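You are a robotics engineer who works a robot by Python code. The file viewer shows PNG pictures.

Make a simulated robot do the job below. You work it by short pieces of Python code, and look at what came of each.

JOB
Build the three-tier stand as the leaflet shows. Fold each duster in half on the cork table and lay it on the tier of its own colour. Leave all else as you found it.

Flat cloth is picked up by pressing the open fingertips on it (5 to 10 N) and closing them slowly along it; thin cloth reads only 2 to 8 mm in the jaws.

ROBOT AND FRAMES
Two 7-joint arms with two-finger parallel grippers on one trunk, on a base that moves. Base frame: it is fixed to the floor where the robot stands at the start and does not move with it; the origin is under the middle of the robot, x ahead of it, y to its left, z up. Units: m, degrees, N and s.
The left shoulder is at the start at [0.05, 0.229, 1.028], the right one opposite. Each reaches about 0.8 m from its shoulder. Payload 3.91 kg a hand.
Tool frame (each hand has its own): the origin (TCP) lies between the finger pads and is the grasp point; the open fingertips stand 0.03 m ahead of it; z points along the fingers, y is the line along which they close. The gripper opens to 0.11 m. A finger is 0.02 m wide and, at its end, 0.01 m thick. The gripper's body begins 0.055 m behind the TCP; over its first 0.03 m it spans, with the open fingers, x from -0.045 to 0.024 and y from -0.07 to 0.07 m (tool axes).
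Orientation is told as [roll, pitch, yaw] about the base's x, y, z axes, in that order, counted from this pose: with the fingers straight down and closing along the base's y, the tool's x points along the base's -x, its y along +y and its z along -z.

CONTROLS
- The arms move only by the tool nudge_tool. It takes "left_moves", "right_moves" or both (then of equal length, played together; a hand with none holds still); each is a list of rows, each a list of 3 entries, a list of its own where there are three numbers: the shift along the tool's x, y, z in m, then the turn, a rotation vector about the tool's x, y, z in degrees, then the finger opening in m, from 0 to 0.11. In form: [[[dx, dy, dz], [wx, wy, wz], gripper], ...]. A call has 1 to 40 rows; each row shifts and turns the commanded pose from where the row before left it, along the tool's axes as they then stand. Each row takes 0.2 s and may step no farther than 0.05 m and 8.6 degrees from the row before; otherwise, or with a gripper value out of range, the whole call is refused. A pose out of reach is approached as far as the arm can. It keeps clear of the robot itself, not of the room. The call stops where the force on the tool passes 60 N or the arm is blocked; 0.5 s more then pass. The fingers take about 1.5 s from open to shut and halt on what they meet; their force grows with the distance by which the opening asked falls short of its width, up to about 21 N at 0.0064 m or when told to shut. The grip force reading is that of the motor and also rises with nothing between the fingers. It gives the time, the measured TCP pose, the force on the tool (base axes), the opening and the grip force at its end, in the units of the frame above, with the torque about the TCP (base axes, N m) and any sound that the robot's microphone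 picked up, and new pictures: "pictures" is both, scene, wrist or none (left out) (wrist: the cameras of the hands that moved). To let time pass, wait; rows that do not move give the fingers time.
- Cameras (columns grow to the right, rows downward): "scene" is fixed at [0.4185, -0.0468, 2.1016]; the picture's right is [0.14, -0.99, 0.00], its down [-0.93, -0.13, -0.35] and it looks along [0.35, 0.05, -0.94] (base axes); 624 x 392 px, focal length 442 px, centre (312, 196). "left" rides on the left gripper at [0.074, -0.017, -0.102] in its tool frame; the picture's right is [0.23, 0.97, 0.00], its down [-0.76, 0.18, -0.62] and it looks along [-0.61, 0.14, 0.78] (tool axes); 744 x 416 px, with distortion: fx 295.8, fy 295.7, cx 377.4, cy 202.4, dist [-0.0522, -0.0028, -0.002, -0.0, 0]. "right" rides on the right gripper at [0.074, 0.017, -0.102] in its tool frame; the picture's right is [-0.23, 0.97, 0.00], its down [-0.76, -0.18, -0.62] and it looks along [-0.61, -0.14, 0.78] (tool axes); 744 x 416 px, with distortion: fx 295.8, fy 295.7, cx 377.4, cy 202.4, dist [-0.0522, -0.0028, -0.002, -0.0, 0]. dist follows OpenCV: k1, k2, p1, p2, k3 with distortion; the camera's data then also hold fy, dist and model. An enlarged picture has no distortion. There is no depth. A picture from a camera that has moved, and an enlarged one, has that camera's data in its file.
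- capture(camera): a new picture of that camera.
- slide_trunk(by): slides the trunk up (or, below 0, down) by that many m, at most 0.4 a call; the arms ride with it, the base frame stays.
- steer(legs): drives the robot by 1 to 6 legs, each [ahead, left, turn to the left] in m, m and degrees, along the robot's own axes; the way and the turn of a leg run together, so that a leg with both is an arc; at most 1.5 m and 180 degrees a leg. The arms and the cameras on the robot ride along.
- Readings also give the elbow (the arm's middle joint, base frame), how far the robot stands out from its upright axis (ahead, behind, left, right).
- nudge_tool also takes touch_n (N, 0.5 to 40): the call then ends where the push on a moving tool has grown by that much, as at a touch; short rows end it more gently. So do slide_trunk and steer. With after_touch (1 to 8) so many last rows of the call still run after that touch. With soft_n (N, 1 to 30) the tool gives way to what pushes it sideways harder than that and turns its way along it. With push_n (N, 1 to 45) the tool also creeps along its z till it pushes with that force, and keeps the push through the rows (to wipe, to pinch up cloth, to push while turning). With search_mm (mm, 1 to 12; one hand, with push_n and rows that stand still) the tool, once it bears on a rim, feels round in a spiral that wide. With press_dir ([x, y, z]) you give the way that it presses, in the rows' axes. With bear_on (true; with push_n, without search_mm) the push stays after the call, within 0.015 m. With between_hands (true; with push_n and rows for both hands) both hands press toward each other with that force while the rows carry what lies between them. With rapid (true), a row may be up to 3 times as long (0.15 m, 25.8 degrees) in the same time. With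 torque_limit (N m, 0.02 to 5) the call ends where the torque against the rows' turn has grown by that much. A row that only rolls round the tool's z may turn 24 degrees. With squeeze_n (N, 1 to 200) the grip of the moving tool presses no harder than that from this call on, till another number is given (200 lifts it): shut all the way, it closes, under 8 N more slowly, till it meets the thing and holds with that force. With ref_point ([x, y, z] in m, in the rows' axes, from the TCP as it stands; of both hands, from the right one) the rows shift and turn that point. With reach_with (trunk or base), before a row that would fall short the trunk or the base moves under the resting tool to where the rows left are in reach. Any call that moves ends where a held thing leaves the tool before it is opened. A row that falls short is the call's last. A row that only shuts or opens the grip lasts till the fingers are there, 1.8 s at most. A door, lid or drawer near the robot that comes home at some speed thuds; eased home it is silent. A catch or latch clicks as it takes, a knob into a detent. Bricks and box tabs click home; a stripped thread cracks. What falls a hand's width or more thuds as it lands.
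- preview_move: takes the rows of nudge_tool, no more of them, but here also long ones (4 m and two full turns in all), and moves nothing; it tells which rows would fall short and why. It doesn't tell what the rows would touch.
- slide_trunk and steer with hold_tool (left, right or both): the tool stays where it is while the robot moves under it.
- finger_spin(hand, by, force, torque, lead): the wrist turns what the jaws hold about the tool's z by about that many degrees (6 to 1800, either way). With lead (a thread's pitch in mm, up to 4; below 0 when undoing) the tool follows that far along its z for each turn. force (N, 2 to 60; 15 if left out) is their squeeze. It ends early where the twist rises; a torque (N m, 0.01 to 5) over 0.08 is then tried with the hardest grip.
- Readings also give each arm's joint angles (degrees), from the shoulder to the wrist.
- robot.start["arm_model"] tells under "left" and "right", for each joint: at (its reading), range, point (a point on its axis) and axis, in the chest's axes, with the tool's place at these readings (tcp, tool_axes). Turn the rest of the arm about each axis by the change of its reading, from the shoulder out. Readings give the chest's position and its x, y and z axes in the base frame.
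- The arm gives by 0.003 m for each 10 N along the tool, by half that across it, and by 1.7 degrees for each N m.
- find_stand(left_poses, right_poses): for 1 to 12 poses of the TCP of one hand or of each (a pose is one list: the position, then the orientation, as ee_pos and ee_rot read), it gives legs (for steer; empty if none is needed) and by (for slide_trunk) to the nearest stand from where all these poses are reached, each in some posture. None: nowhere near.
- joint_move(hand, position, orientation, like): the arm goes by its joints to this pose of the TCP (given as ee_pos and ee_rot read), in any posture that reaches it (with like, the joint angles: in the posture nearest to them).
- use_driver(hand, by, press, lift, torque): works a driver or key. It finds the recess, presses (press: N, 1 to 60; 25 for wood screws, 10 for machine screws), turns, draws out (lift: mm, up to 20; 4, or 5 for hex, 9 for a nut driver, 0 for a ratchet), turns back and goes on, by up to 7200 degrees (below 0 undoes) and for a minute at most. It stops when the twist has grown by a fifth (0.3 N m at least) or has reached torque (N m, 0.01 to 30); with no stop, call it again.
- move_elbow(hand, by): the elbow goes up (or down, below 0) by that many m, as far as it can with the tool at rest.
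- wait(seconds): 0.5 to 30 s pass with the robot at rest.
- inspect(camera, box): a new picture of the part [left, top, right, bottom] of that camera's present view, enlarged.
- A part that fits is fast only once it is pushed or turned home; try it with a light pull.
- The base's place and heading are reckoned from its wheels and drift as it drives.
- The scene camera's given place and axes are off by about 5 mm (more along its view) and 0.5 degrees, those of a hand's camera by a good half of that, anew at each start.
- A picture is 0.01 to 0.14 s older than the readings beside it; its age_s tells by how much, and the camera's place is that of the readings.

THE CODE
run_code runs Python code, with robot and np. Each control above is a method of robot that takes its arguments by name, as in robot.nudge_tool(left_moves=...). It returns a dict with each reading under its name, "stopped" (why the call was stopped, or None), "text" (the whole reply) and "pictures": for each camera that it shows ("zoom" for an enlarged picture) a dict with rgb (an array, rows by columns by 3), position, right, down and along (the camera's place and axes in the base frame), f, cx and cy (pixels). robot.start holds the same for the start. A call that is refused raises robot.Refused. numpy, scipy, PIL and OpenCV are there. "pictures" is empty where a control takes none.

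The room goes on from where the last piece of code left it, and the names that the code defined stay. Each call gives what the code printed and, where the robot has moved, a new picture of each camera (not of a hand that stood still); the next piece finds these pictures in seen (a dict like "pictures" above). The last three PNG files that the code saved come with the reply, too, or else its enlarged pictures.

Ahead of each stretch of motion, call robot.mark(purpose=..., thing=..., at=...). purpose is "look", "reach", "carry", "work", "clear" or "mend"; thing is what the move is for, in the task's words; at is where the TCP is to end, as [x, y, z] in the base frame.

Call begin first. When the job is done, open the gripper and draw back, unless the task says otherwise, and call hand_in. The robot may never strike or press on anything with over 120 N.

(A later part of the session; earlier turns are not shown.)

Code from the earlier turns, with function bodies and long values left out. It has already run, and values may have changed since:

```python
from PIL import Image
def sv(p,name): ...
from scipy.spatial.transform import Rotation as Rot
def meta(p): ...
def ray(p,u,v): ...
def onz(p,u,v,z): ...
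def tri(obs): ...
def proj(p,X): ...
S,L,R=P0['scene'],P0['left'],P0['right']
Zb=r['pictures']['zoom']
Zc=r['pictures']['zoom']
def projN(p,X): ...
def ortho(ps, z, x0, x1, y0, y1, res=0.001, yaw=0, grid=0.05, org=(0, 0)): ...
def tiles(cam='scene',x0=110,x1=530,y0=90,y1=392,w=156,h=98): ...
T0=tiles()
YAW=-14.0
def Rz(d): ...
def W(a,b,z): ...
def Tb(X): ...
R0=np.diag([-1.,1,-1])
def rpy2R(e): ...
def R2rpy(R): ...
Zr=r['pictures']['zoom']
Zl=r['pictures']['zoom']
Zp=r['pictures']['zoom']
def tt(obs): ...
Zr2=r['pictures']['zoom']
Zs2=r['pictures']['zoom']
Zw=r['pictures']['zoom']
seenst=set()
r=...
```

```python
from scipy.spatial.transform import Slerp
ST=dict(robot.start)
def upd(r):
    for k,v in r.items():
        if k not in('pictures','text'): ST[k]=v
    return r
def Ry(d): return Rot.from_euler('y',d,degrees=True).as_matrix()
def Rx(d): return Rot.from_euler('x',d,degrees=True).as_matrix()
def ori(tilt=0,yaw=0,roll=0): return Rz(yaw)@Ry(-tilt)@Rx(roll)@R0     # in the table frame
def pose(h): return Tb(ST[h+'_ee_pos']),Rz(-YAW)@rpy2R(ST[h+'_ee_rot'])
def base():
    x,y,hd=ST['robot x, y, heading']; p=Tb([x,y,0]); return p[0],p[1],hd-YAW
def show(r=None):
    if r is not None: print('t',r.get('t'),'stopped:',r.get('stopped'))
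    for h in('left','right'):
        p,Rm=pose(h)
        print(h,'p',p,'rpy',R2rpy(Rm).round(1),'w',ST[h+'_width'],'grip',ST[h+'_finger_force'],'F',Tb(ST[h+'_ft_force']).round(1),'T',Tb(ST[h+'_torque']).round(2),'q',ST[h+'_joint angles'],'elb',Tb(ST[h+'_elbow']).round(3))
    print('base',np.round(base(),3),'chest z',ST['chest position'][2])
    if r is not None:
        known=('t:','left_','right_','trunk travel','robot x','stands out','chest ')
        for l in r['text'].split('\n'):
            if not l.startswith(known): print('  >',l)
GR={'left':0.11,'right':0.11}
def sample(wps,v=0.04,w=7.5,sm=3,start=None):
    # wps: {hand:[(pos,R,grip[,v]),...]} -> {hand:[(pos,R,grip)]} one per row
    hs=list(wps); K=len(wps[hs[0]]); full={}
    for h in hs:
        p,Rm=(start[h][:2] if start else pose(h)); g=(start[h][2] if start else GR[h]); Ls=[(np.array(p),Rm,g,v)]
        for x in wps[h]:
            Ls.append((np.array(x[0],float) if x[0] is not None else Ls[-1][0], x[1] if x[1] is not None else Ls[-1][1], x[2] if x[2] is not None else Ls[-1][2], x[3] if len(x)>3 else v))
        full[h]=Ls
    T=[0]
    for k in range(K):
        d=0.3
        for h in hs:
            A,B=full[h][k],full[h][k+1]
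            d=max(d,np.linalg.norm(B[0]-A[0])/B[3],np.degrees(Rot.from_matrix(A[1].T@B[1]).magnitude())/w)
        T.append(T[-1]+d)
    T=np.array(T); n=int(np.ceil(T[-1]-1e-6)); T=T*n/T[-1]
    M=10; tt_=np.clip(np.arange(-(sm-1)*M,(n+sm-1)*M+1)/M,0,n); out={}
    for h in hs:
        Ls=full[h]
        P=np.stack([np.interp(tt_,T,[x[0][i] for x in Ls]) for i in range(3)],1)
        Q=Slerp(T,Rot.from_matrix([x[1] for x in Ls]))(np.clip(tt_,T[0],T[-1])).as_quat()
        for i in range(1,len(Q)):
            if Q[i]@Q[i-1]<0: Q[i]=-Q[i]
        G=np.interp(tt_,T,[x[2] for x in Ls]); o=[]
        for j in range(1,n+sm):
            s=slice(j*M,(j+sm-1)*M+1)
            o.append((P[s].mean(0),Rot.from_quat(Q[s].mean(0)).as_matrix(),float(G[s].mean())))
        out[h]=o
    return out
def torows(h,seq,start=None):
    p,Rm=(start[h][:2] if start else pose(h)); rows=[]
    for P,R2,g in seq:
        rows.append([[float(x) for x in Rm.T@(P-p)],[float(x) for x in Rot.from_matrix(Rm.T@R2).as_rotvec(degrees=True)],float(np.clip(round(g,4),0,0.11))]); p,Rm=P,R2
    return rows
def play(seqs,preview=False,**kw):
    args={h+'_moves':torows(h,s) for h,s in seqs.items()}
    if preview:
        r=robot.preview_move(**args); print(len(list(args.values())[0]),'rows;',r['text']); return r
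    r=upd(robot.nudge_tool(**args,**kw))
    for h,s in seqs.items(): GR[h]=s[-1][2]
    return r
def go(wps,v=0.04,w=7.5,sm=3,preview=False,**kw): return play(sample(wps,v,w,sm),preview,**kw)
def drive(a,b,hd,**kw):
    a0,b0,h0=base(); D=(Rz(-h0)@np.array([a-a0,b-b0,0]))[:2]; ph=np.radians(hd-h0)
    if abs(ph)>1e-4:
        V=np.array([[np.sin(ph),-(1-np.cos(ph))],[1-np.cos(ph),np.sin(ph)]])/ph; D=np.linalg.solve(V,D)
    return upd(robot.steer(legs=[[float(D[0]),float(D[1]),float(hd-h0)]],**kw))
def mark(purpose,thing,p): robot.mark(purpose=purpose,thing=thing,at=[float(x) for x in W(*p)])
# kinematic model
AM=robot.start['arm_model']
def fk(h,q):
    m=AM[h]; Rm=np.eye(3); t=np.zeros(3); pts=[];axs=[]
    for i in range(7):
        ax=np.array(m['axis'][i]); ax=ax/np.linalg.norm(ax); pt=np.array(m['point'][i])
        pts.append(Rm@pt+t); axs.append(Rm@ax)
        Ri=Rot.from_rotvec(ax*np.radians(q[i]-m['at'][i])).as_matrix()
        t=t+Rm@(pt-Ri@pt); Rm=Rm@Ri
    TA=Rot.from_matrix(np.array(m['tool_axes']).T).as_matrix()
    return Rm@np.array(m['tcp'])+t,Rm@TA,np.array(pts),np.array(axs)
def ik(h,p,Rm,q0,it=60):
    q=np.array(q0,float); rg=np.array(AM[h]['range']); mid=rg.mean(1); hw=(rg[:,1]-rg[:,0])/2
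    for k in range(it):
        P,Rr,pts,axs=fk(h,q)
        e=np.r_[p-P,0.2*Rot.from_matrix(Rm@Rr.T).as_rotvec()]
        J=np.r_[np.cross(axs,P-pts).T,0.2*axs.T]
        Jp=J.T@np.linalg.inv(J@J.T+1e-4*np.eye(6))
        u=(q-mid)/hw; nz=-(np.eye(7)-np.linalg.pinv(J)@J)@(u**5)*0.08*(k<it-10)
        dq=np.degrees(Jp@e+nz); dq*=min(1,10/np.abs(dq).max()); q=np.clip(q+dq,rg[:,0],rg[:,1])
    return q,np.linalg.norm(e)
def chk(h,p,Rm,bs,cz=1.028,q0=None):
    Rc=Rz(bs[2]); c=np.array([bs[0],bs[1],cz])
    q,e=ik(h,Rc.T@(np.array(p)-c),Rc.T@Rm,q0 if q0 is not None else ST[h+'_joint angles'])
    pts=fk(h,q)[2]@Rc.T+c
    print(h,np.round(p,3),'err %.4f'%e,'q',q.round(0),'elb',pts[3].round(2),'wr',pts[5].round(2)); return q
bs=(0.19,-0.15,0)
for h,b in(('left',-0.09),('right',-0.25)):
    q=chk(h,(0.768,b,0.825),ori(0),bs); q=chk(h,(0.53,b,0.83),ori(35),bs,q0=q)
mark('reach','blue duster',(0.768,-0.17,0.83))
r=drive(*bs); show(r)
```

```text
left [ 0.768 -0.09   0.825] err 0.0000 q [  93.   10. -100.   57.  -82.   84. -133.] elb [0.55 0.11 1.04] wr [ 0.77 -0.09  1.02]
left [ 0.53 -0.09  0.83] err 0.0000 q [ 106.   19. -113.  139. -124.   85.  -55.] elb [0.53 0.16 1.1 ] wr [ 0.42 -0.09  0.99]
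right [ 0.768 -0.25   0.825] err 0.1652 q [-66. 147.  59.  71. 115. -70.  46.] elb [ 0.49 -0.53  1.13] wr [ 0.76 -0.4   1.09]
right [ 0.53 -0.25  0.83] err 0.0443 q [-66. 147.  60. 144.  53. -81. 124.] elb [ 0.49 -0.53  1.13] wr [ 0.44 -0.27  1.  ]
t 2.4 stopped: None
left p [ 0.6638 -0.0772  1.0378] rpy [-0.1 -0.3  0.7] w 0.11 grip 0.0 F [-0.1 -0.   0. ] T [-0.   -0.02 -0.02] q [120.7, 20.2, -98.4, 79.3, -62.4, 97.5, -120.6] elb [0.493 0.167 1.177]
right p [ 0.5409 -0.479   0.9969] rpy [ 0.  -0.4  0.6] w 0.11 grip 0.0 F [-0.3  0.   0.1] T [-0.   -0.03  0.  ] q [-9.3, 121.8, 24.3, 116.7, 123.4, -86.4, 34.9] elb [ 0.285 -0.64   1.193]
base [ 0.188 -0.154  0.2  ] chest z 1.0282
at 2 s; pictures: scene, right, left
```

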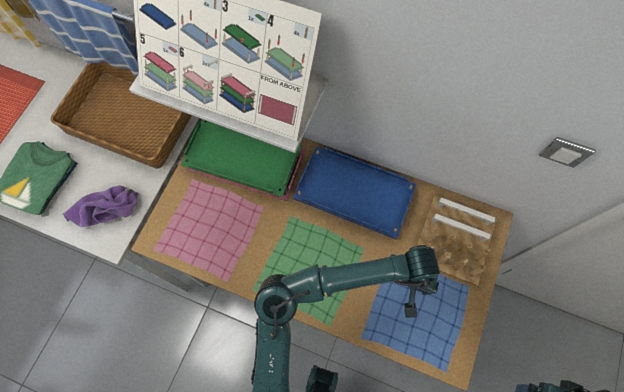

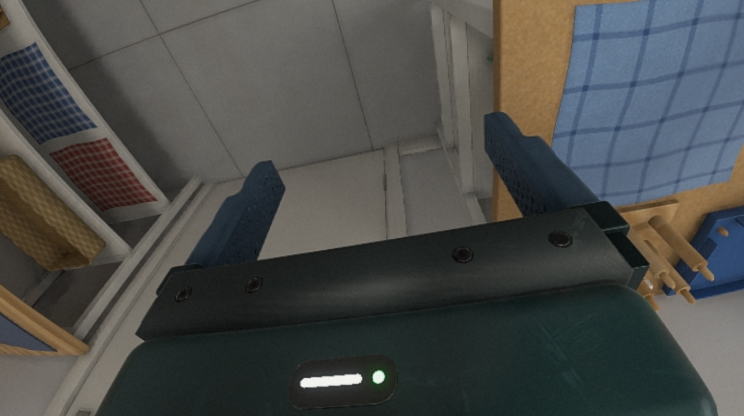

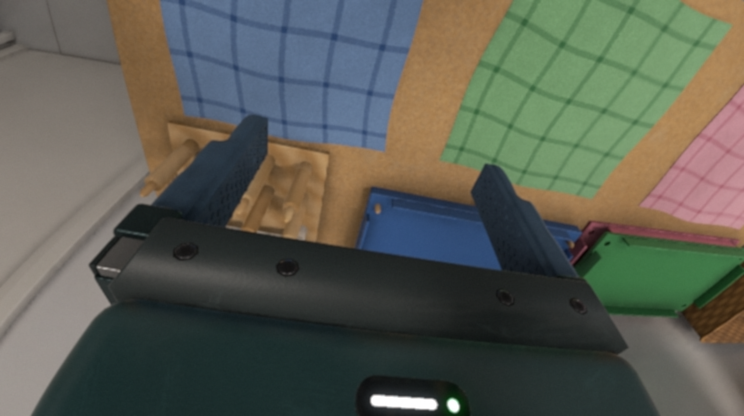

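```python
P1=dict(seen); print({k:(meta(v)) for k,v in seen.items()}['left'])
bs=base()
rng=np.random.default_rng(0); sols=[]
rg=np.array(AM['right']['range'])
Rc=Rz(bs[2]); c=np.array([bs[0],bs[1],1.028])
for i in range(40):
    q,e=ik('right',Rc.T@(np.array([0.72,-0.25,0.92])-c),Rc.T@ori(0),rng.uniform(rg[:,0],rg[:,1]),it=80)
    if e<1e-3 and not any(np.abs(q-s).max()<25 for s in sols): sols.append(q); print(q.round(0),(fk('right',q)[2][3]@Rc.T+c).round(2))
L1,R1=P1['left'],P1['right']
print('blue BL',tt([(L1,386,151),(L,142,195)]),tt([(L1,386,151),(Zb,205,42)]),tt([(L1,386,151),(R1,733,179)]))
print('blue BR',tt([(L1,186,117),(Zb,414,120)]))
print('blue FR',tt([(R1,577,6),(Zb,356,342)]),tt([(R1,577,6),(R,324,161)]))
for z in (0.79,0.797):
    print(z,[Tb(onz(Zb,u,v,z)) for u,v in[(205,42),(414,120),(356,342),(133,254)]])
    print(Tb(onz(L1,386,151,z)),Tb(onz(L1,186,117,z)),Tb(onz(R1,733,179,z)),Tb(onz(R1,577,6,z)))
r=robot.inspect(camera='left',box=[330,140,744,416]); ZL1=r['pictures']['zoom']; sv(ZL1,'a.png')
r=robot.inspect(camera='right',box=[590,160,744,330]); ZR1=r['pictures']['zoom']; sv(ZR1,'b.png')
```

```text
{'position': array([ 0.5495, -0.235 ,  1.1408]), 'right': array([ 0.0021,  1.    , -0.003 ]), 'down': array([0.7793, 0.0002, 0.6267]), 'along': array([ 0.6267, -0.0036, -0.7792]), 'f': 295.8, 'cx': 377.4, 'cy': 202.4, 'fy': 295.7, 'dist': array([-0.0522, -0.0028, -0.002 , -0.    ,  0.    ]), 'model': 'radial', 'age_s': 0.044}
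[ 101.   22.  -92.   76.  -81.   95. -126.] [ 0.53 -0.48  1.08]
[  86.   20.  -68.   76.   81. -109.   54.] [ 0.54 -0.47  1.02]
[ 106.   22. -101.   76.  106.  -89.   53.] [ 0.52 -0.48  1.11]
blue BL (array([ 0.7675, -0.0409,  0.8058]), array([0.0001, 0.0001])) (array([ 0.7781, -0.042 ,  0.7928]), array([0.0047, 0.0047])) (array([ 0.7656, -0.0404,  0.8054]), array([0.0019, 0.0019]))
blue BR (array([ 0.7845, -0.2936,  0.7964]), array([0.0007, 0.0007]))
blue FR (array([ 0.5281, -0.2956,  0.8003]), array([0.0042, 0.0042])) (array([ 0.5246, -0.294 ,  0.7985]), array([0.0005, 0.0005]))
0.79 [array([ 0.7823, -0.0456,  0.79  ]), array([ 0.7858, -0.2957,  0.79  ]), array([ 0.5331, -0.299 ,  0.79  ]), array([ 0.5282, -0.0476,  0.79  ])]
[ 0.7758 -0.0384  0.79  ] [ 0.7886 -0.2968  0.79  ] [ 0.7788 -0.0188  0.79  ] [ 0.5258 -0.2896  0.79  ]
0.797 [array([ 0.7804, -0.0451,  0.797 ]), array([ 0.7838, -0.2938,  0.797 ]), array([ 0.5325, -0.2971,  0.797 ]), array([ 0.5276, -0.0471,  0.797 ])]
[ 0.7721 -0.0395  0.797 ] [ 0.7846 -0.2928  0.797 ] [ 0.7717 -0.0288  0.797 ] [ 0.5245 -0.2935  0.797 ]
at 2 s; pictures: a.png, b.png
```

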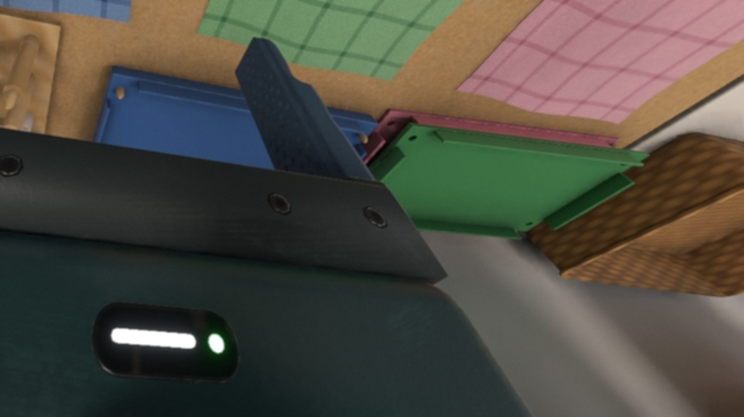

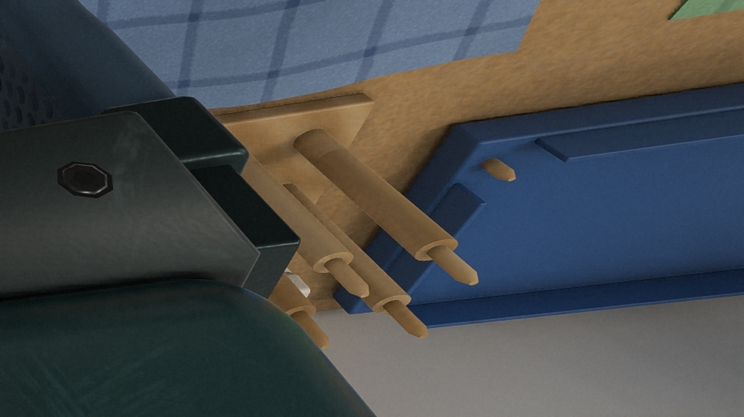

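```python
def jm(h,p,Rm,like=None):
    kw={} if like is None else {'like':[float(x) for x in like]}
    return upd(robot.joint_move(hand=h,position=[float(x) for x in W(*p)],orientation=[float(x) for x in R2rpy(Rz(YAW)@Rm)],**kw))
q=chk('right',(0.66,-0.28,1.0),ori(0),base(),q0=[106,22,-101,76,106,-89,53])
mark('reach','blue duster',(0.768,-0.262,0.83))
r=jm('right',(0.66,-0.28,1.0),ori(0),q); show(r)
wp={'left':[((0.74,-0.074,0.92),ori(3),0.05),((0.764,-0.074,0.84),ori(3),0.04)],'right':[((0.745,-0.262,0.92),ori(3),0.05),((0.770,-0.262,0.84),ori(3),0.04)]}
go(wp,preview=True)
wp2={'left':wp['left']+[((0.65,-0.085,0.92),ori(20),0.04),((0.535,-0.085,0.83),ori(35),0.04)],'right':wp['right']+[((0.65,-0.25,0.92),ori(20),0.04),((0.535,-0.25,0.83),ori(35),0.04)]}
go(wp2,preview=True)
```

```text
right [ 0.66 -0.28  1.  ] err 0.0000 q [116.  31. -97.  89. 112. -97.  58.] elb [ 0.49 -0.52  1.15] wr [ 0.66 -0.28  1.19]
t 7.0 stopped: None
left p [ 0.664  -0.0776  1.0378] rpy [-0.2 -0.3  0.7] w 0.11 grip 0.1 F [-0.1  0.2  0. ] T [-0.01 -0.02  0.  ] q [120.7, 20.2, -98.6, 79.4, -62.3, 97.4, -120.7] elb [0.493 0.166 1.178]
right p [ 0.6605 -0.2806  1.0007] rpy [ 0.1  0.  -0. ] w 0.11 grip 0.0 F [-0.2  0.   0. ] T [-0.01 -0.02  0.  ] q [113.1, 31.4, -93.0, 89.2, 109.7, -99.2, 59.1] elb [ 0.493 -0.524  1.135]
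base [ 0.188 -0.155  0.2  ] chest z 1.0286
8 rows; every row is in reach
15 rows; every row is in reach
at 7 s; pictures: scene, right
```

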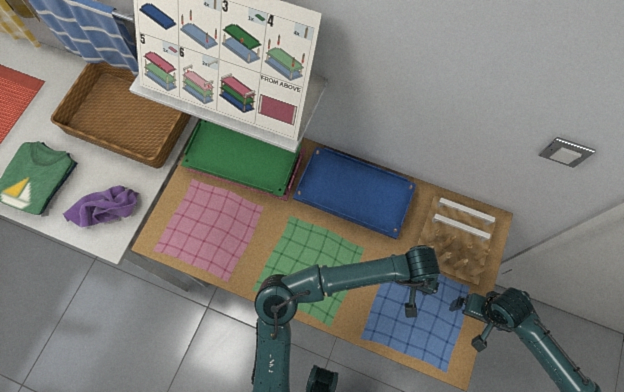

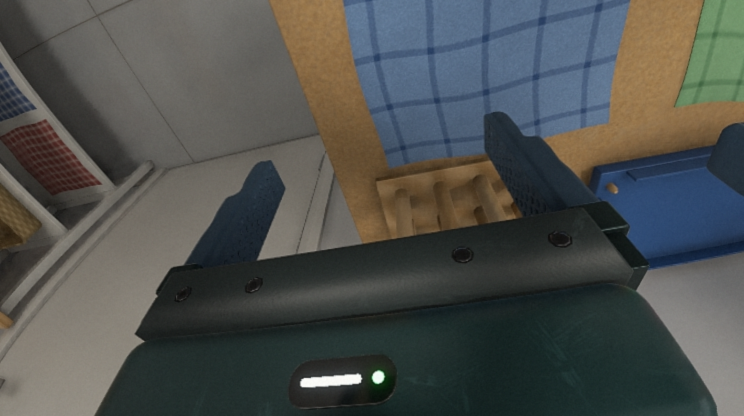

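```python
def tip(p,Rm,g=None,v=None):
    x=(np.array(p,float)-0.03*Rm[:,2],Rm,g)
    return x if v is None else x+(v,)
def tippos(h):
    p,Rm=pose(h); return p+0.03*Rm[:,2]
R2p=seen['right']
print(Tb(onz(R2p,390,168,0.797)),Tb(onz(R2p,609,123,0.797)))
o=ori(12)
wp={'left':[tip((0.755,-0.074,0.87),o,0.045),tip((0.769,-0.074,0.812),o,0.04,0.025)],'right':[tip((0.758,-0.262,0.87),o,0.045),tip((0.774,-0.262,0.812),o,0.04,0.025)]}
r=go(wp); show(r); print(tippos('left'),tippos('right'))
```

```text
[ 0.7756 -0.2911  0.797 ] [ 0.7727 -0.0374  0.797 ]
t 9.3 stopped: None
left p [ 0.7626 -0.0736  0.8416] rpy [  0.  -12.    0.3] w 0.0416 grip 0.0 F [-0.3 -0.2  0.4] T [ 0.01 -0.02  0.01] q [102.0, 17.1, -109.7, 74.7, -84.6, 71.1, -123.4] elb [0.533 0.151 1.085]
right p [ 0.7671 -0.2622  0.8408] rpy [ -0.2 -12.    0.1] w 0.0416 grip 0.0 F [-0.1  0.1  0.2] T [-0.02 -0.    0.01] q [97.0, 23.6, -101.5, 76.8, 88.4, -75.9, 54.0] elb [ 0.53  -0.485  1.06 ]
base [ 0.188 -0.155  0.2  ] chest z 1.0284
  > left joints allow a turn about the tool's z of: [40.0, -300.0]
  > right joints allow a turn about the tool's z of: [110.0, -220.0]
[ 0.7688 -0.0736  0.8123] [ 0.7734 -0.2623  0.8115]
at 9 s; pictures: scene, right, left
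```

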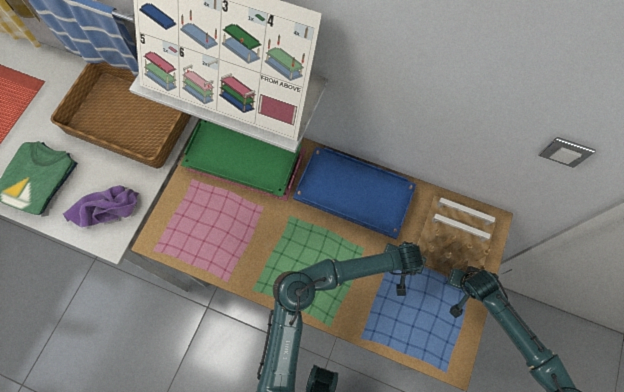

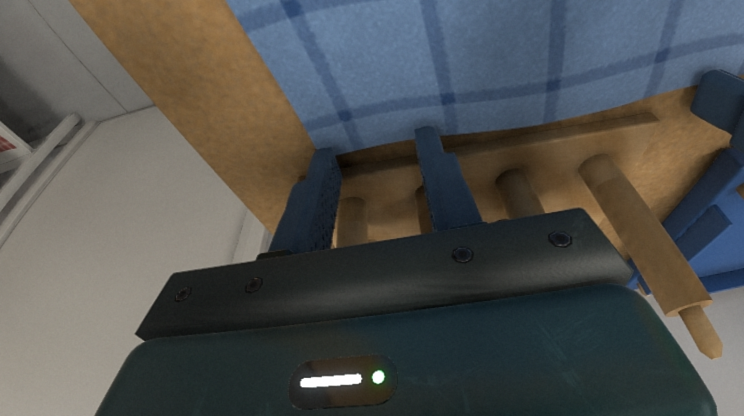

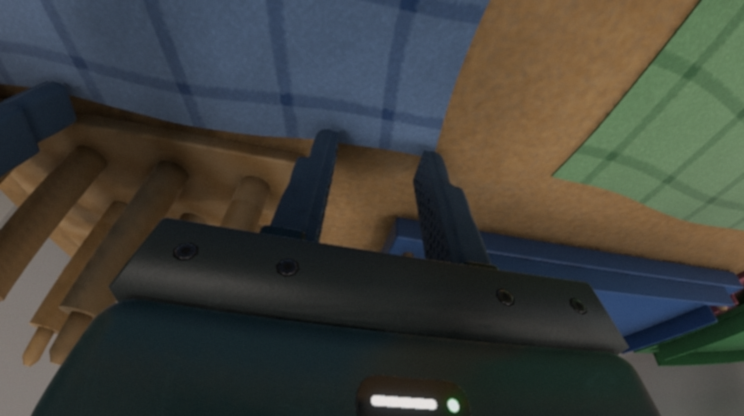

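```python
L2,R2=seen['left'],seen['right']
print(tt([(L2,436,155),(L1,386,151)]),tt([(R2,315,147),(R2p,390,168)]))
for z in(0.793,0.797,0.80):
    print(z,'L',Tb(onz(L2,436,155,z)),Tb(onz(L2,345,145,z)),'R',Tb(onz(R2,315,147,z)),Tb(onz(R2,345,153,z)),Tb(onz(R2,445,135,z)))
# the fingertip corners as seen, on the plane of the tips
for h,P,uv in(('left',L2,[(330,129),(432,151)]),('right',R2,[(326,148),(427,126)])):
    print(h,[Tb(onz(P,u,v,tippos(h)[2])) for u,v in uv])
r=robot.inspect(camera='left',box=[280,90,500,214]); sv(r['pictures']['zoom'],'a.png')
r=robot.inspect(camera='right',box=[270,90,490,214]); sv(r['pictures']['zoom'],'b.png')
```

```text
(array([ 0.7703, -0.04  ,  0.8004]), array([0., 0.])) (array([ 0.7656, -0.291 ,  0.8078]), array([0.0031, 0.0031]))
0.793 L [ 0.7761 -0.037   0.793 ] [ 0.783  -0.0904  0.793 ] R [ 0.773  -0.2974  0.793 ] [ 0.7817 -0.2823  0.793 ] [ 0.7835 -0.2244  0.793 ]
0.797 L [ 0.7729 -0.0386  0.797 ] [ 0.7796 -0.0904  0.797 ] R [ 0.77   -0.2958  0.797 ] [ 0.7785 -0.2812  0.797 ] [ 0.7802 -0.225   0.797 ]
0.8 L [ 0.7706 -0.0398  0.8   ] [ 0.7771 -0.0905  0.8   ] R [ 0.7678 -0.2946  0.8   ] [ 0.776  -0.2804  0.8   ] [ 0.7777 -0.2255  0.8   ]
left [array([ 0.759 , -0.0989,  0.8123]), array([ 0.759 , -0.0477,  0.8123])]
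right [array([ 0.7612, -0.2851,  0.8115]), array([ 0.7608, -0.2353,  0.8115])]
at 9 s; pictures: a.png, b.png
```

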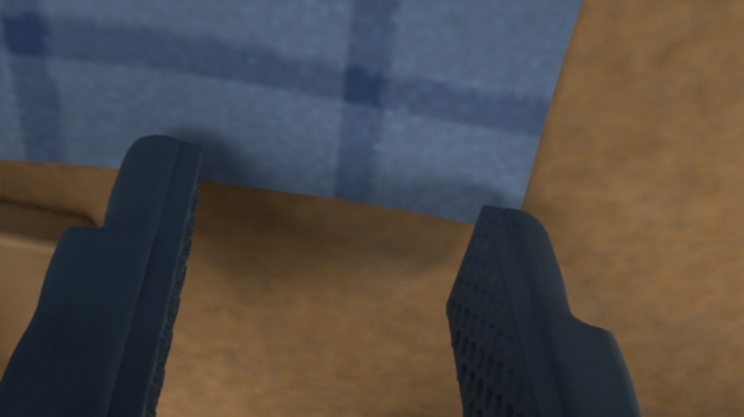

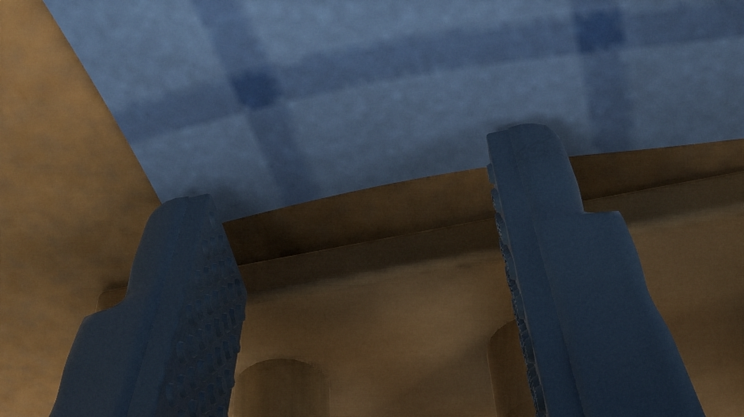

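```python
def down_dir(h): return [float(x) for x in pose(h)[1].T@np.array([0,0,-1.])]
def pinch(shift,force=7,still=5,step=0.005):
    seqs={}
    for h in shift:
        p,Rm=pose(h); g=GR[h]; n=int(round(g/step))
        s=[(p,Rm,g)]*still+[(p+np.array(shift[h])*(i+1)/n,Rm,g*(1-(i+1)/n)) for i in range(n)]
        s+= [s[-1]]*2; seqs[h]=s
    return play(seqs,push_n=force,press_dir=down_dir(list(shift)[0]))
mark('work','blue duster',(0.765,-0.17,0.826))
r=pinch({'left':(0,-0.009,0),'right':(0,0.009,0)}); show(r); print(tippos('left'),tippos('right'))
```

```text
t 12.5 stopped: None
left p [ 0.7623 -0.083   0.8339] rpy [ -0.5 -12.2  -0.1] w 0.008 grip 12.1 F [ 0.3 -0.3  8.4] T [-0.06 -0.   -0.09] q [100.9, 16.0, -109.5, 73.8, -85.2, 70.1, -123.2] elb [0.536 0.146 1.079]
right p [ 0.7668 -0.2519  0.8362] rpy [  0.3 -12.3   0.2] w 0.004 grip 4.6 F [-0.6  2.   6.6] T [0.02 0.04 0.04] q [96.0, 22.3, -101.1, 76.1, 87.8, -75.4, 54.7] elb [ 0.533 -0.48   1.056]
base [ 0.188 -0.155  0.2  ] chest z 1.0287
  > left joints allow a turn about the tool's z of: [50.0, -300.0]
  > right joints allow a turn about the tool's z of: [120.0, -220.0]
[ 0.7687 -0.0833  0.8046] [ 0.7732 -0.2517  0.8069]
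at 13 s; pictures: scene, right, left
```

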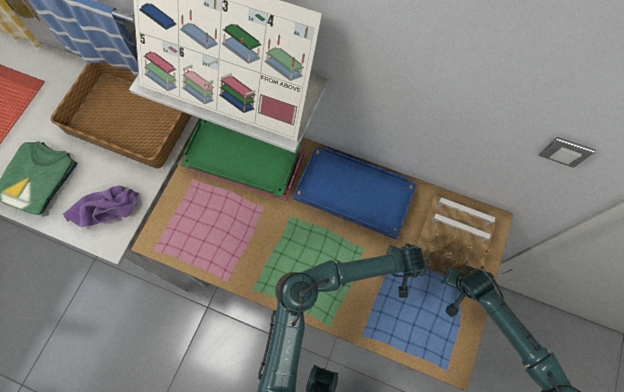

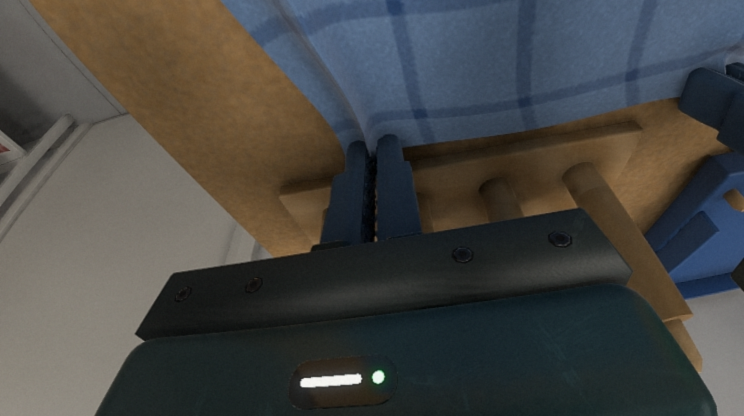

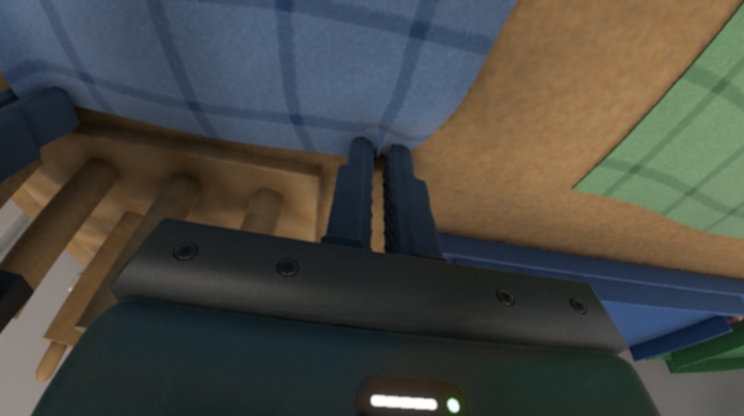

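```python
r=robot.inspect(camera='left',box=[300,90,460,180]); sv(r['pictures']['zoom'],'a.png'); upd(r)
r=robot.inspect(camera='right',box=[290,90,450,180]); sv(r['pictures']['zoom'],'b.png'); print(r['text'])
r=robot.inspect(camera='scene',box=[330,240,530,392]); sv(r['pictures']['zoom'],'c.png')
```

```text
4.58 times; it has an f, cx and cy of its own
at 13 s; pictures: a.png, b.png, c.png
```

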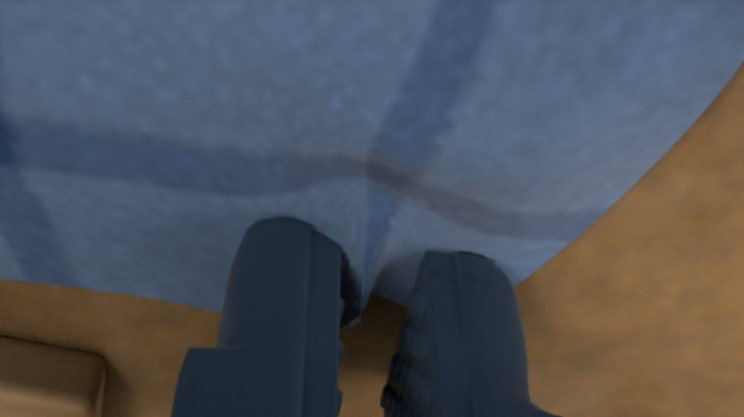

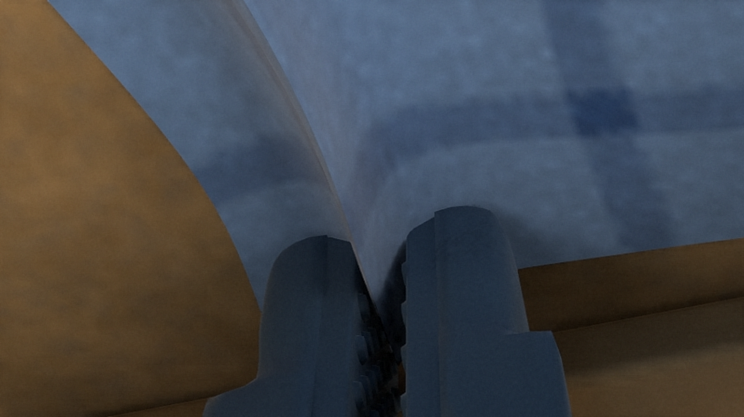

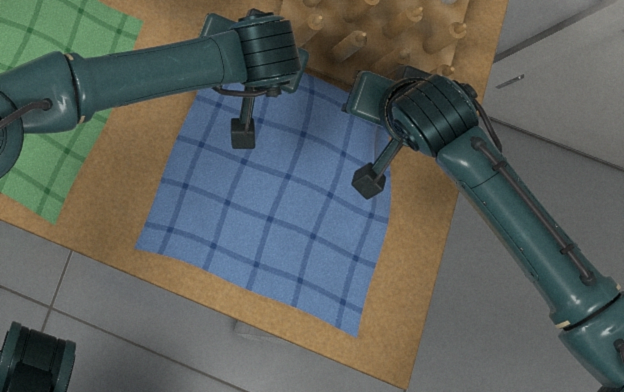

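```python
def arc(b,a0,a1,H,t0,t1,ph,z0=0.806,g=0.0):
    out=[]
    for f in ph:
        an=np.pi*f; a=(a0+a1)/2+(a0-a1)/2*(0.65*np.cos(an)+0.35*(1-2*f)); z=z0+H*np.sin(an)
        out.append(tip((a,b,z),ori(t0+(t1-t0)*f),g))
    return out
mark('work','blue duster',(0.54,-0.17,0.835))
wp={'left':arc(-0.083,0.769,0.555,0.09,12,40,[0.1,0.2,0.3,0.4,0.5]),'right':arc(-0.252,0.773,0.557,0.09,12,40,[0.1,0.2,0.3,0.4,0.5])}
r=go(wp,v=0.022); show(r); print(tippos('left'),tippos('right'))
r=robot.inspect(camera='scene',box=[330,240,530,392]); sv(r['pictures']['zoom'],'c.png')
```

```text
t 15.1 stopped: None
left p [ 0.6495 -0.0838  0.9195] rpy [  0.7 -25.6  -0.1] w 0.0016 grip 20.8 F [ 0.3 -0.4  0.3] T [0.06 0.06 0.03] q [117.9, 26.1, -108.9, 112.0, -94.9, 73.2, -94.0] elb [0.493 0.198 1.157]
right p [ 0.6531 -0.2522  0.9194] rpy [ -0.3 -25.6  -0. ] w 0.0028 grip 2.9 F [0.1 0.2 0.1] T [-0.02  0.05  0.  ] q [108.7, 34.8, -99.1, 114.9, 79.2, -81.1, 81.6] elb [ 0.493 -0.541  1.111]
base [ 0.188 -0.155  0.2  ] chest z 1.0283
  > left joints allow a turn about the tool's z of: [70.0, -270.0]
  > right joints allow a turn about the tool's z of: [90.0, -250.0]
[ 0.6624 -0.0834  0.8924] [ 0.6661 -0.2523  0.8923]
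at 15 s; pictures: scene, right, left, c.png
```

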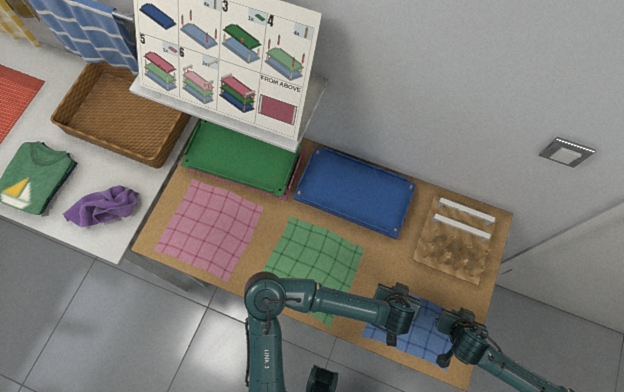

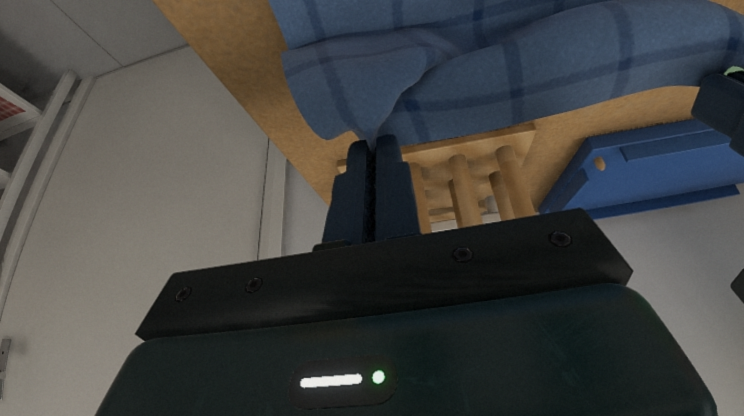

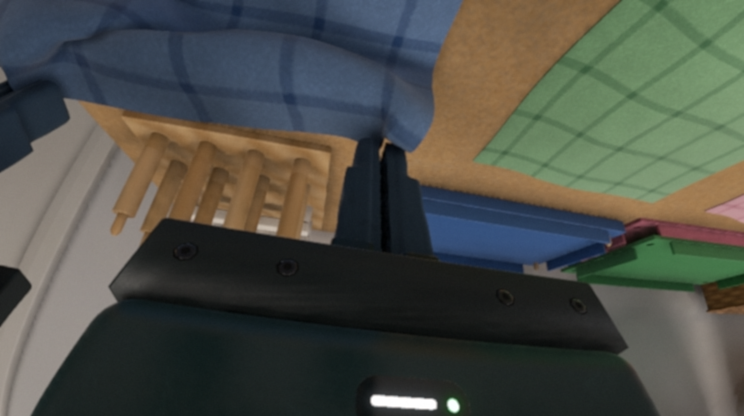

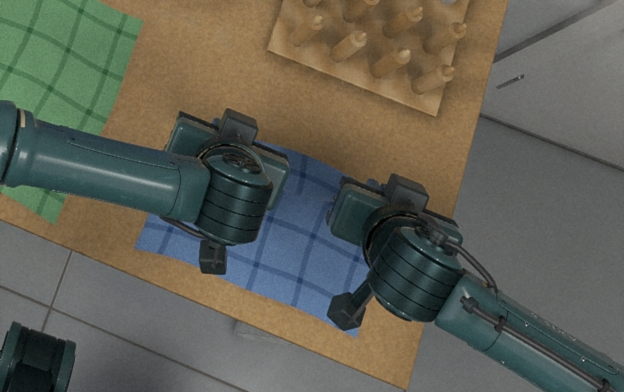

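```python
Z=r['pictures']['zoom']; print(Tb(onz(Z,135,246,0.8)),Tb(onz(Z,357,337,0.8)))
wp={'left':arc(-0.083,0.769,0.548,0.09,12,44,[0.6,0.7,0.8,0.9,1.0],z0=0.815),'right':arc(-0.252,0.773,0.550,0.09,12,44,[0.6,0.7,0.8,0.9,1.0],z0=0.816)}
go(wp,v=0.022,preview=True)
r=go(wp,v=0.022); show(r); print(tippos('left'),tippos('right'))
r=robot.inspect(camera='scene',box=[330,240,530,392]); sv(r['pictures']['zoom'],'c.png')
```

```text
[ 0.536 -0.046  0.8  ] [ 0.5374 -0.2959  0.8   ]
10 rows; right hand would fall short: row 8, 9 (row 8: joint 4 at its end (1 is at the shoulder); short by 0.019 m and 2.0 degrees; the last pose is in reach with the trunk moved by 0.05 m; with reach_with the robot looks for a place from which the rows are in reach)
t 17.2 stopped: None
left p [ 0.5361 -0.0831  0.8554] rpy [  0.  -42.1  -0. ] w 0.0016 grip 20.8 F [-0.  -1.   0.6] T [0.01 0.03 0.03] q [114.3, 17.9, -116.7, 141.8, -125.8, 84.8, -50.5] elb [0.514 0.157 1.144]
right p [ 0.5477 -0.2511  0.8722] rpy [ -0.3 -39.7  -0.1] w 0.0028 grip 2.8 F [0.  0.7 0. ] T [-0.01  0.04  0.03] q [106.5, 32.3, -107.1, 143.6, 55.0, -89.8, 114.8] elb [ 0.502 -0.529  1.1  ]
base [ 0.188 -0.155  0.2  ] chest z 1.0281
  > right hand out of reach, approached as far as the arm can: row 8 (row 8: joint 4 at its end (1 is at the shoulder); short by 0.019 m and 2.0 degrees)
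  > left joints allow a turn about the tool's z of: [150.0, -250.0]
  > right joints allow a turn about the tool's z of: [80.0, -330.0]
[ 0.5562 -0.0831  0.8331] [ 0.5669 -0.2512  0.8491]
at 17 s; pictures: scene, right, left, c.png
```

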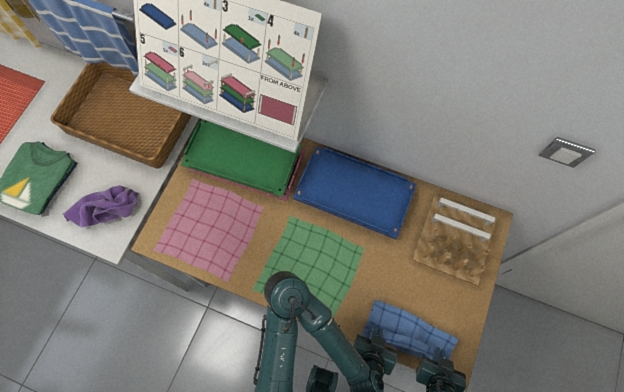

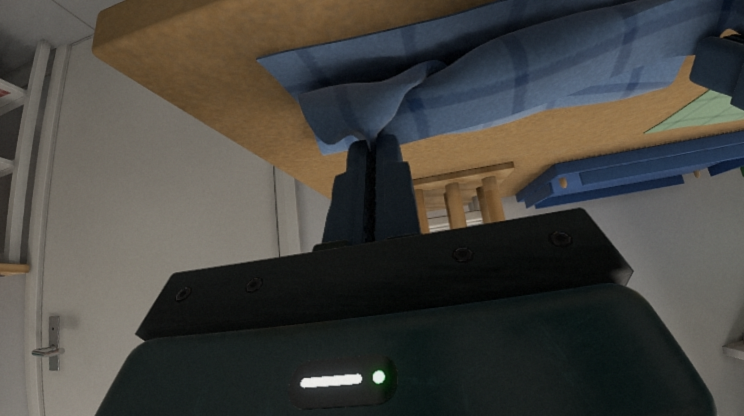

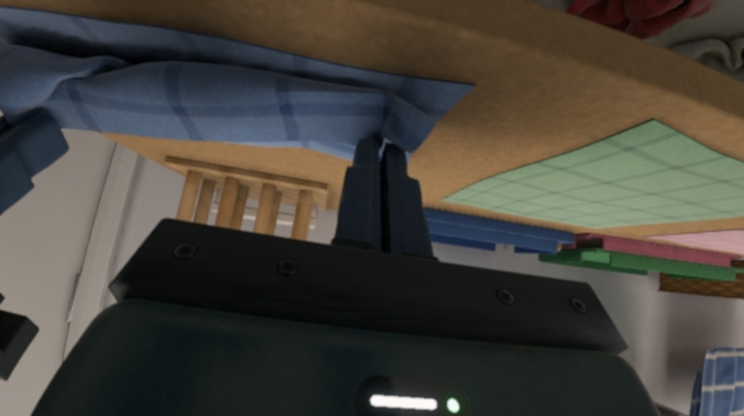

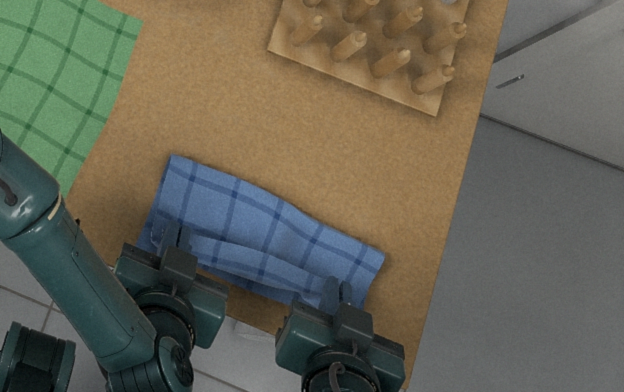

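```python
Z=r['pictures']['zoom']; print(Tb(onz(Z,171,155,0.805)),Tb(onz(Z,385,256,0.805)))
def safe(wp,v=0.04,w=7.5,sm=3,**kw):
    s=sample(wp,v,w,sm); pr=play(s,preview=True)
    if 'every row is in reach' not in pr['text']: raise RuntimeError('not in reach')
    return play(s,**kw)
mark('work','blue duster',(0.52,-0.17,0.83))
r=drive(0.075,-0.16,0.2,hold_tool='both'); show(r)
wp={'left':[tip((0.548,-0.083,0.822),ori(70),0.0)],'right':[tip((0.550,-0.252,0.824),ori(70),0.0)]}
r=safe(wp,v=0.02); show(r); print(tippos('left'),tippos('right'))
r=robot.inspect(camera='scene',box=[345,280,495,380]); sv(r['pictures']['zoom'],'c.png')
```

```text
[ 0.6421 -0.0501  0.805 ] [ 0.6273 -0.3003  0.805 ]
t 20.0 stopped: None
left p [ 0.5361 -0.0847  0.8549] rpy [  0.3 -42.1  -0.2] w 0.0016 grip 20.8 F [-0.  -0.6  0.4] T [0.06 0.02 0.04] q [114.0, 23.5, -121.0, 122.9, -126.8, 69.9, -69.2] elb [0.394 0.18  1.137]
right p [ 0.5473 -0.2532  0.8718] rpy [ -0.  -40.   -0.4] w 0.0028 grip 2.5 F [-0.1  0.4  0.2] T [-0.05  0.04  0.  ] q [104.8, 33.4, -107.9, 122.5, 54.2, -76.9, 97.3] elb [ 0.388 -0.541  1.091]
base [ 0.072 -0.162  0.1  ] chest z 1.0284
7 rows; every row is in reach
t 21.9 stopped: None
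left p [ 0.5198 -0.0835  0.8326] rpy [ -0.3 -70.2   0.4] w 0.0016 grip 21.0 F [-0.2 -0.6  1.3] T [0.02 0.11 0.08] q [104.4, 13.5, -133.4, 129.3, -164.0, 95.7, -44.2] elb [0.423 0.13  1.092]
right p [ 0.521  -0.2519  0.8351] rpy [  0.  -70.1   0.2] w 0.0028 grip 2.4 F [0.5 0.8 0.6] T [-0.04  0.11 -0.05] q [93.3, 27.1, -123.5, 131.6, 5.6, -96.9, 120.3] elb [ 0.409 -0.512  1.035]
base [ 0.072 -0.162  0.1  ] chest z 1.0296
  > left joints allow a turn about the tool's z of: [150.0, -210.0]
  > right joints allow a turn about the tool's z of: [140.0, -320.0]
[ 0.5481 -0.0835  0.8224] [ 0.5492 -0.2518  0.8249]
at 22 s; pictures: scene, right, left, c.png
```

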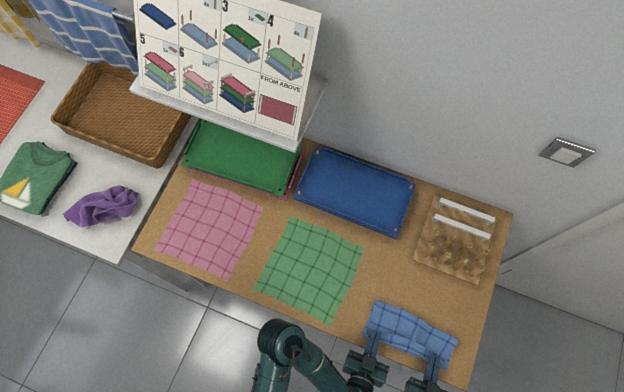

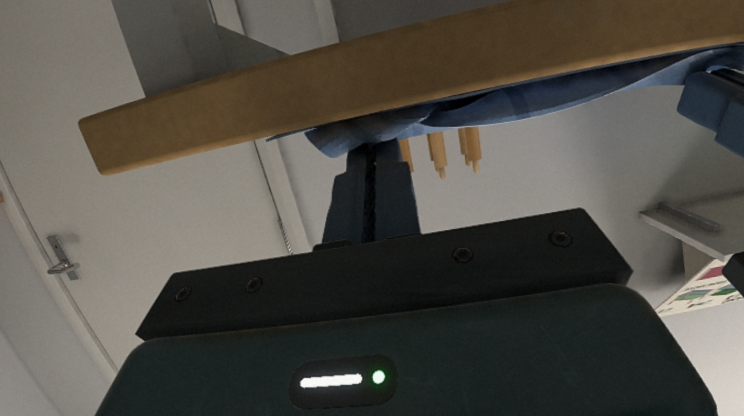

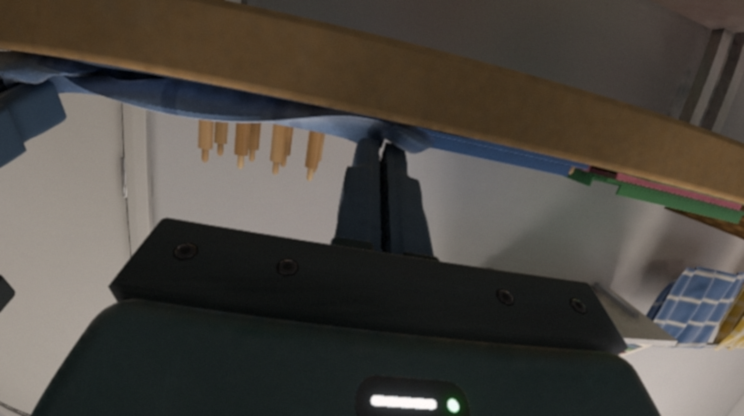

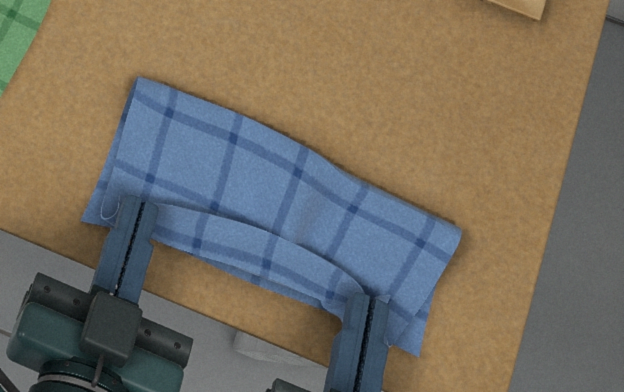

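```python
L3,R3=seen['left'],seen['right']
r=robot.inspect(camera='right',box=[610,170,744,330]); ZR3=r['pictures']['zoom']; sv(ZR3,'a.png')
r=robot.inspect(camera='left',box=[560,250,744,370]); ZL3=r['pictures']['zoom']; sv(ZL3,'b.png')
r=robot.inspect(camera='scene',box=[270,60,374,160]); Zs3=r['pictures']['zoom']; sv(Zs3,'c.png')
```

```text
at 22 s; pictures: a.png, b.png, c.png
```

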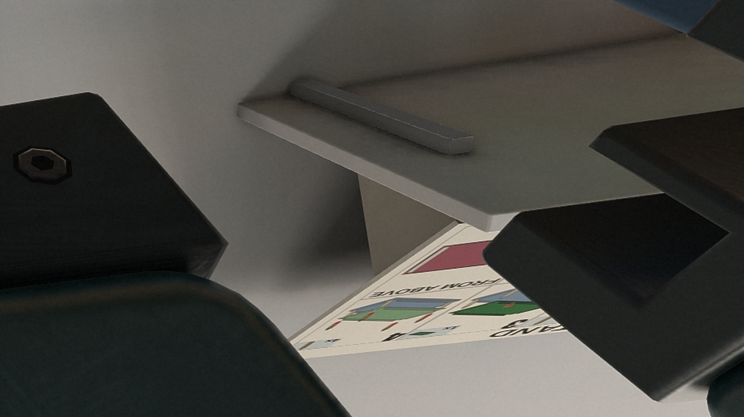

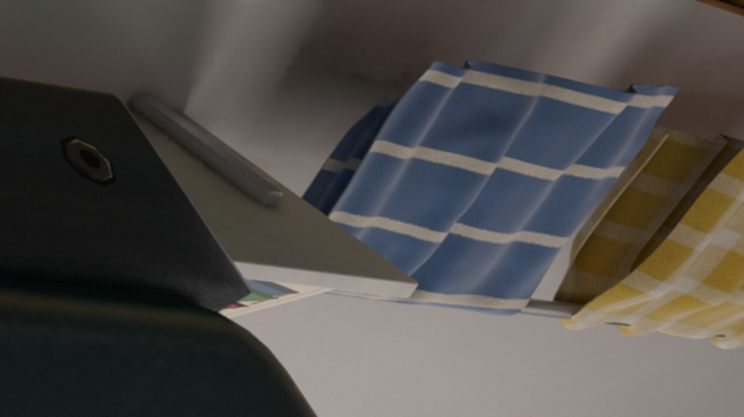

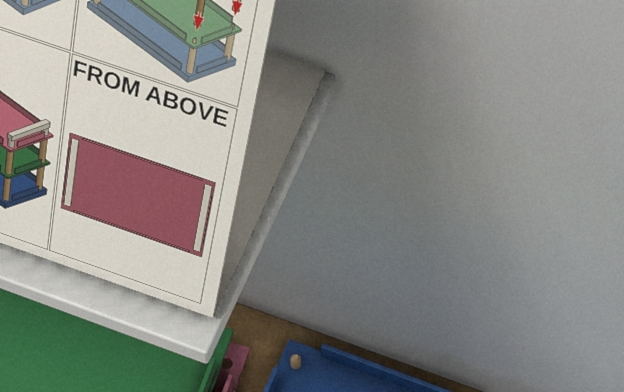

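```python
print('shelf front top',tt([(Zs3,207,353),(ZR3,490,231)]),'bot',tt([(Zs3,205,363),(ZR3,491,215)]))
print('shelf back',tt([(Zs3,336,73),(ZR3,238,116)]))
print('left front',tt([(S,129,88),(ZL3,412,298)]))
for z in (1.11,1.12,1.13): print('bracket',Tb(onz(ZR3,452,139,z)),Tb(onz(ZR3,296,78,z)))
o=ori(68)
mark('mend','blue duster',(0.535,-0.17,0.832))
def both(lst,bl=-0.083,br=-0.252):
    return {'left':[tip((a,bl,z),o_,0.0) for a,z,o_ in lst],'right':[tip((a+0.001,br,z+0.002),o_,0.0) for a,z,o_ in lst]}
wp=both([(0.565,0.858,o),(0.64,0.912,o),(0.662,0.922,o),(0.665,0.922,o)])
r=safe(wp,v=0.022); show(r)
r=robot.inspect(camera='scene',box=[345,280,495,380]); sv(r['pictures']['zoom'],'c.png')
```

```text
shelf front top (array([0.8396, 0.2668, 1.1645]), array([0.0025, 0.0025])) bot (array([0.8395, 0.2672, 1.152 ]), array([0.0039, 0.0039]))
shelf back (array([1.0542, 0.2662, 1.1664]), array([0.0032, 0.0032]))
left front (array([0.8371, 0.7284, 1.1575]), array([0.0079, 0.0079]))
bracket [0.8744 0.2661 1.11  ] [1.0053 0.2704 1.11  ]
bracket [0.8898 0.2823 1.12  ] [1.0249 0.2867 1.12  ]
bracket [0.9052 0.2985 1.13  ] [1.0445 0.303  1.13  ]
10 rows; every row is in reach
t 24.2 stopped: None
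left p [ 0.6373 -0.0824  0.9325] rpy [ -0.  -67.7  -0.4] w 0.0016 grip 20.5 F [-0.2 -0.7  0.8] T [0.02 0.09 0.08] q [117.9, 21.0, -126.0, 112.8, -148.9, 68.8, -63.5] elb [0.39  0.168 1.156]
right p [ 0.6388 -0.2523  0.9349] rpy [ -0.3 -68.    0.1] w 0.0028 grip 2.3 F [0.5 0.8 0.3] T [-0.06  0.11 -0.05] q [106.6, 30.7, -113.1, 114.5, 25.8, -74.1, 104.1] elb [ 0.392 -0.529  1.1  ]
base [ 0.072 -0.162  0.1  ] chest z 1.0286
  > left joints allow a turn about the tool's z of: [130.0, -270.0]
  > right joints allow a turn about the tool's z of: [160.0, -310.0]
at 24 s; pictures: scene, right, left, c.png
```

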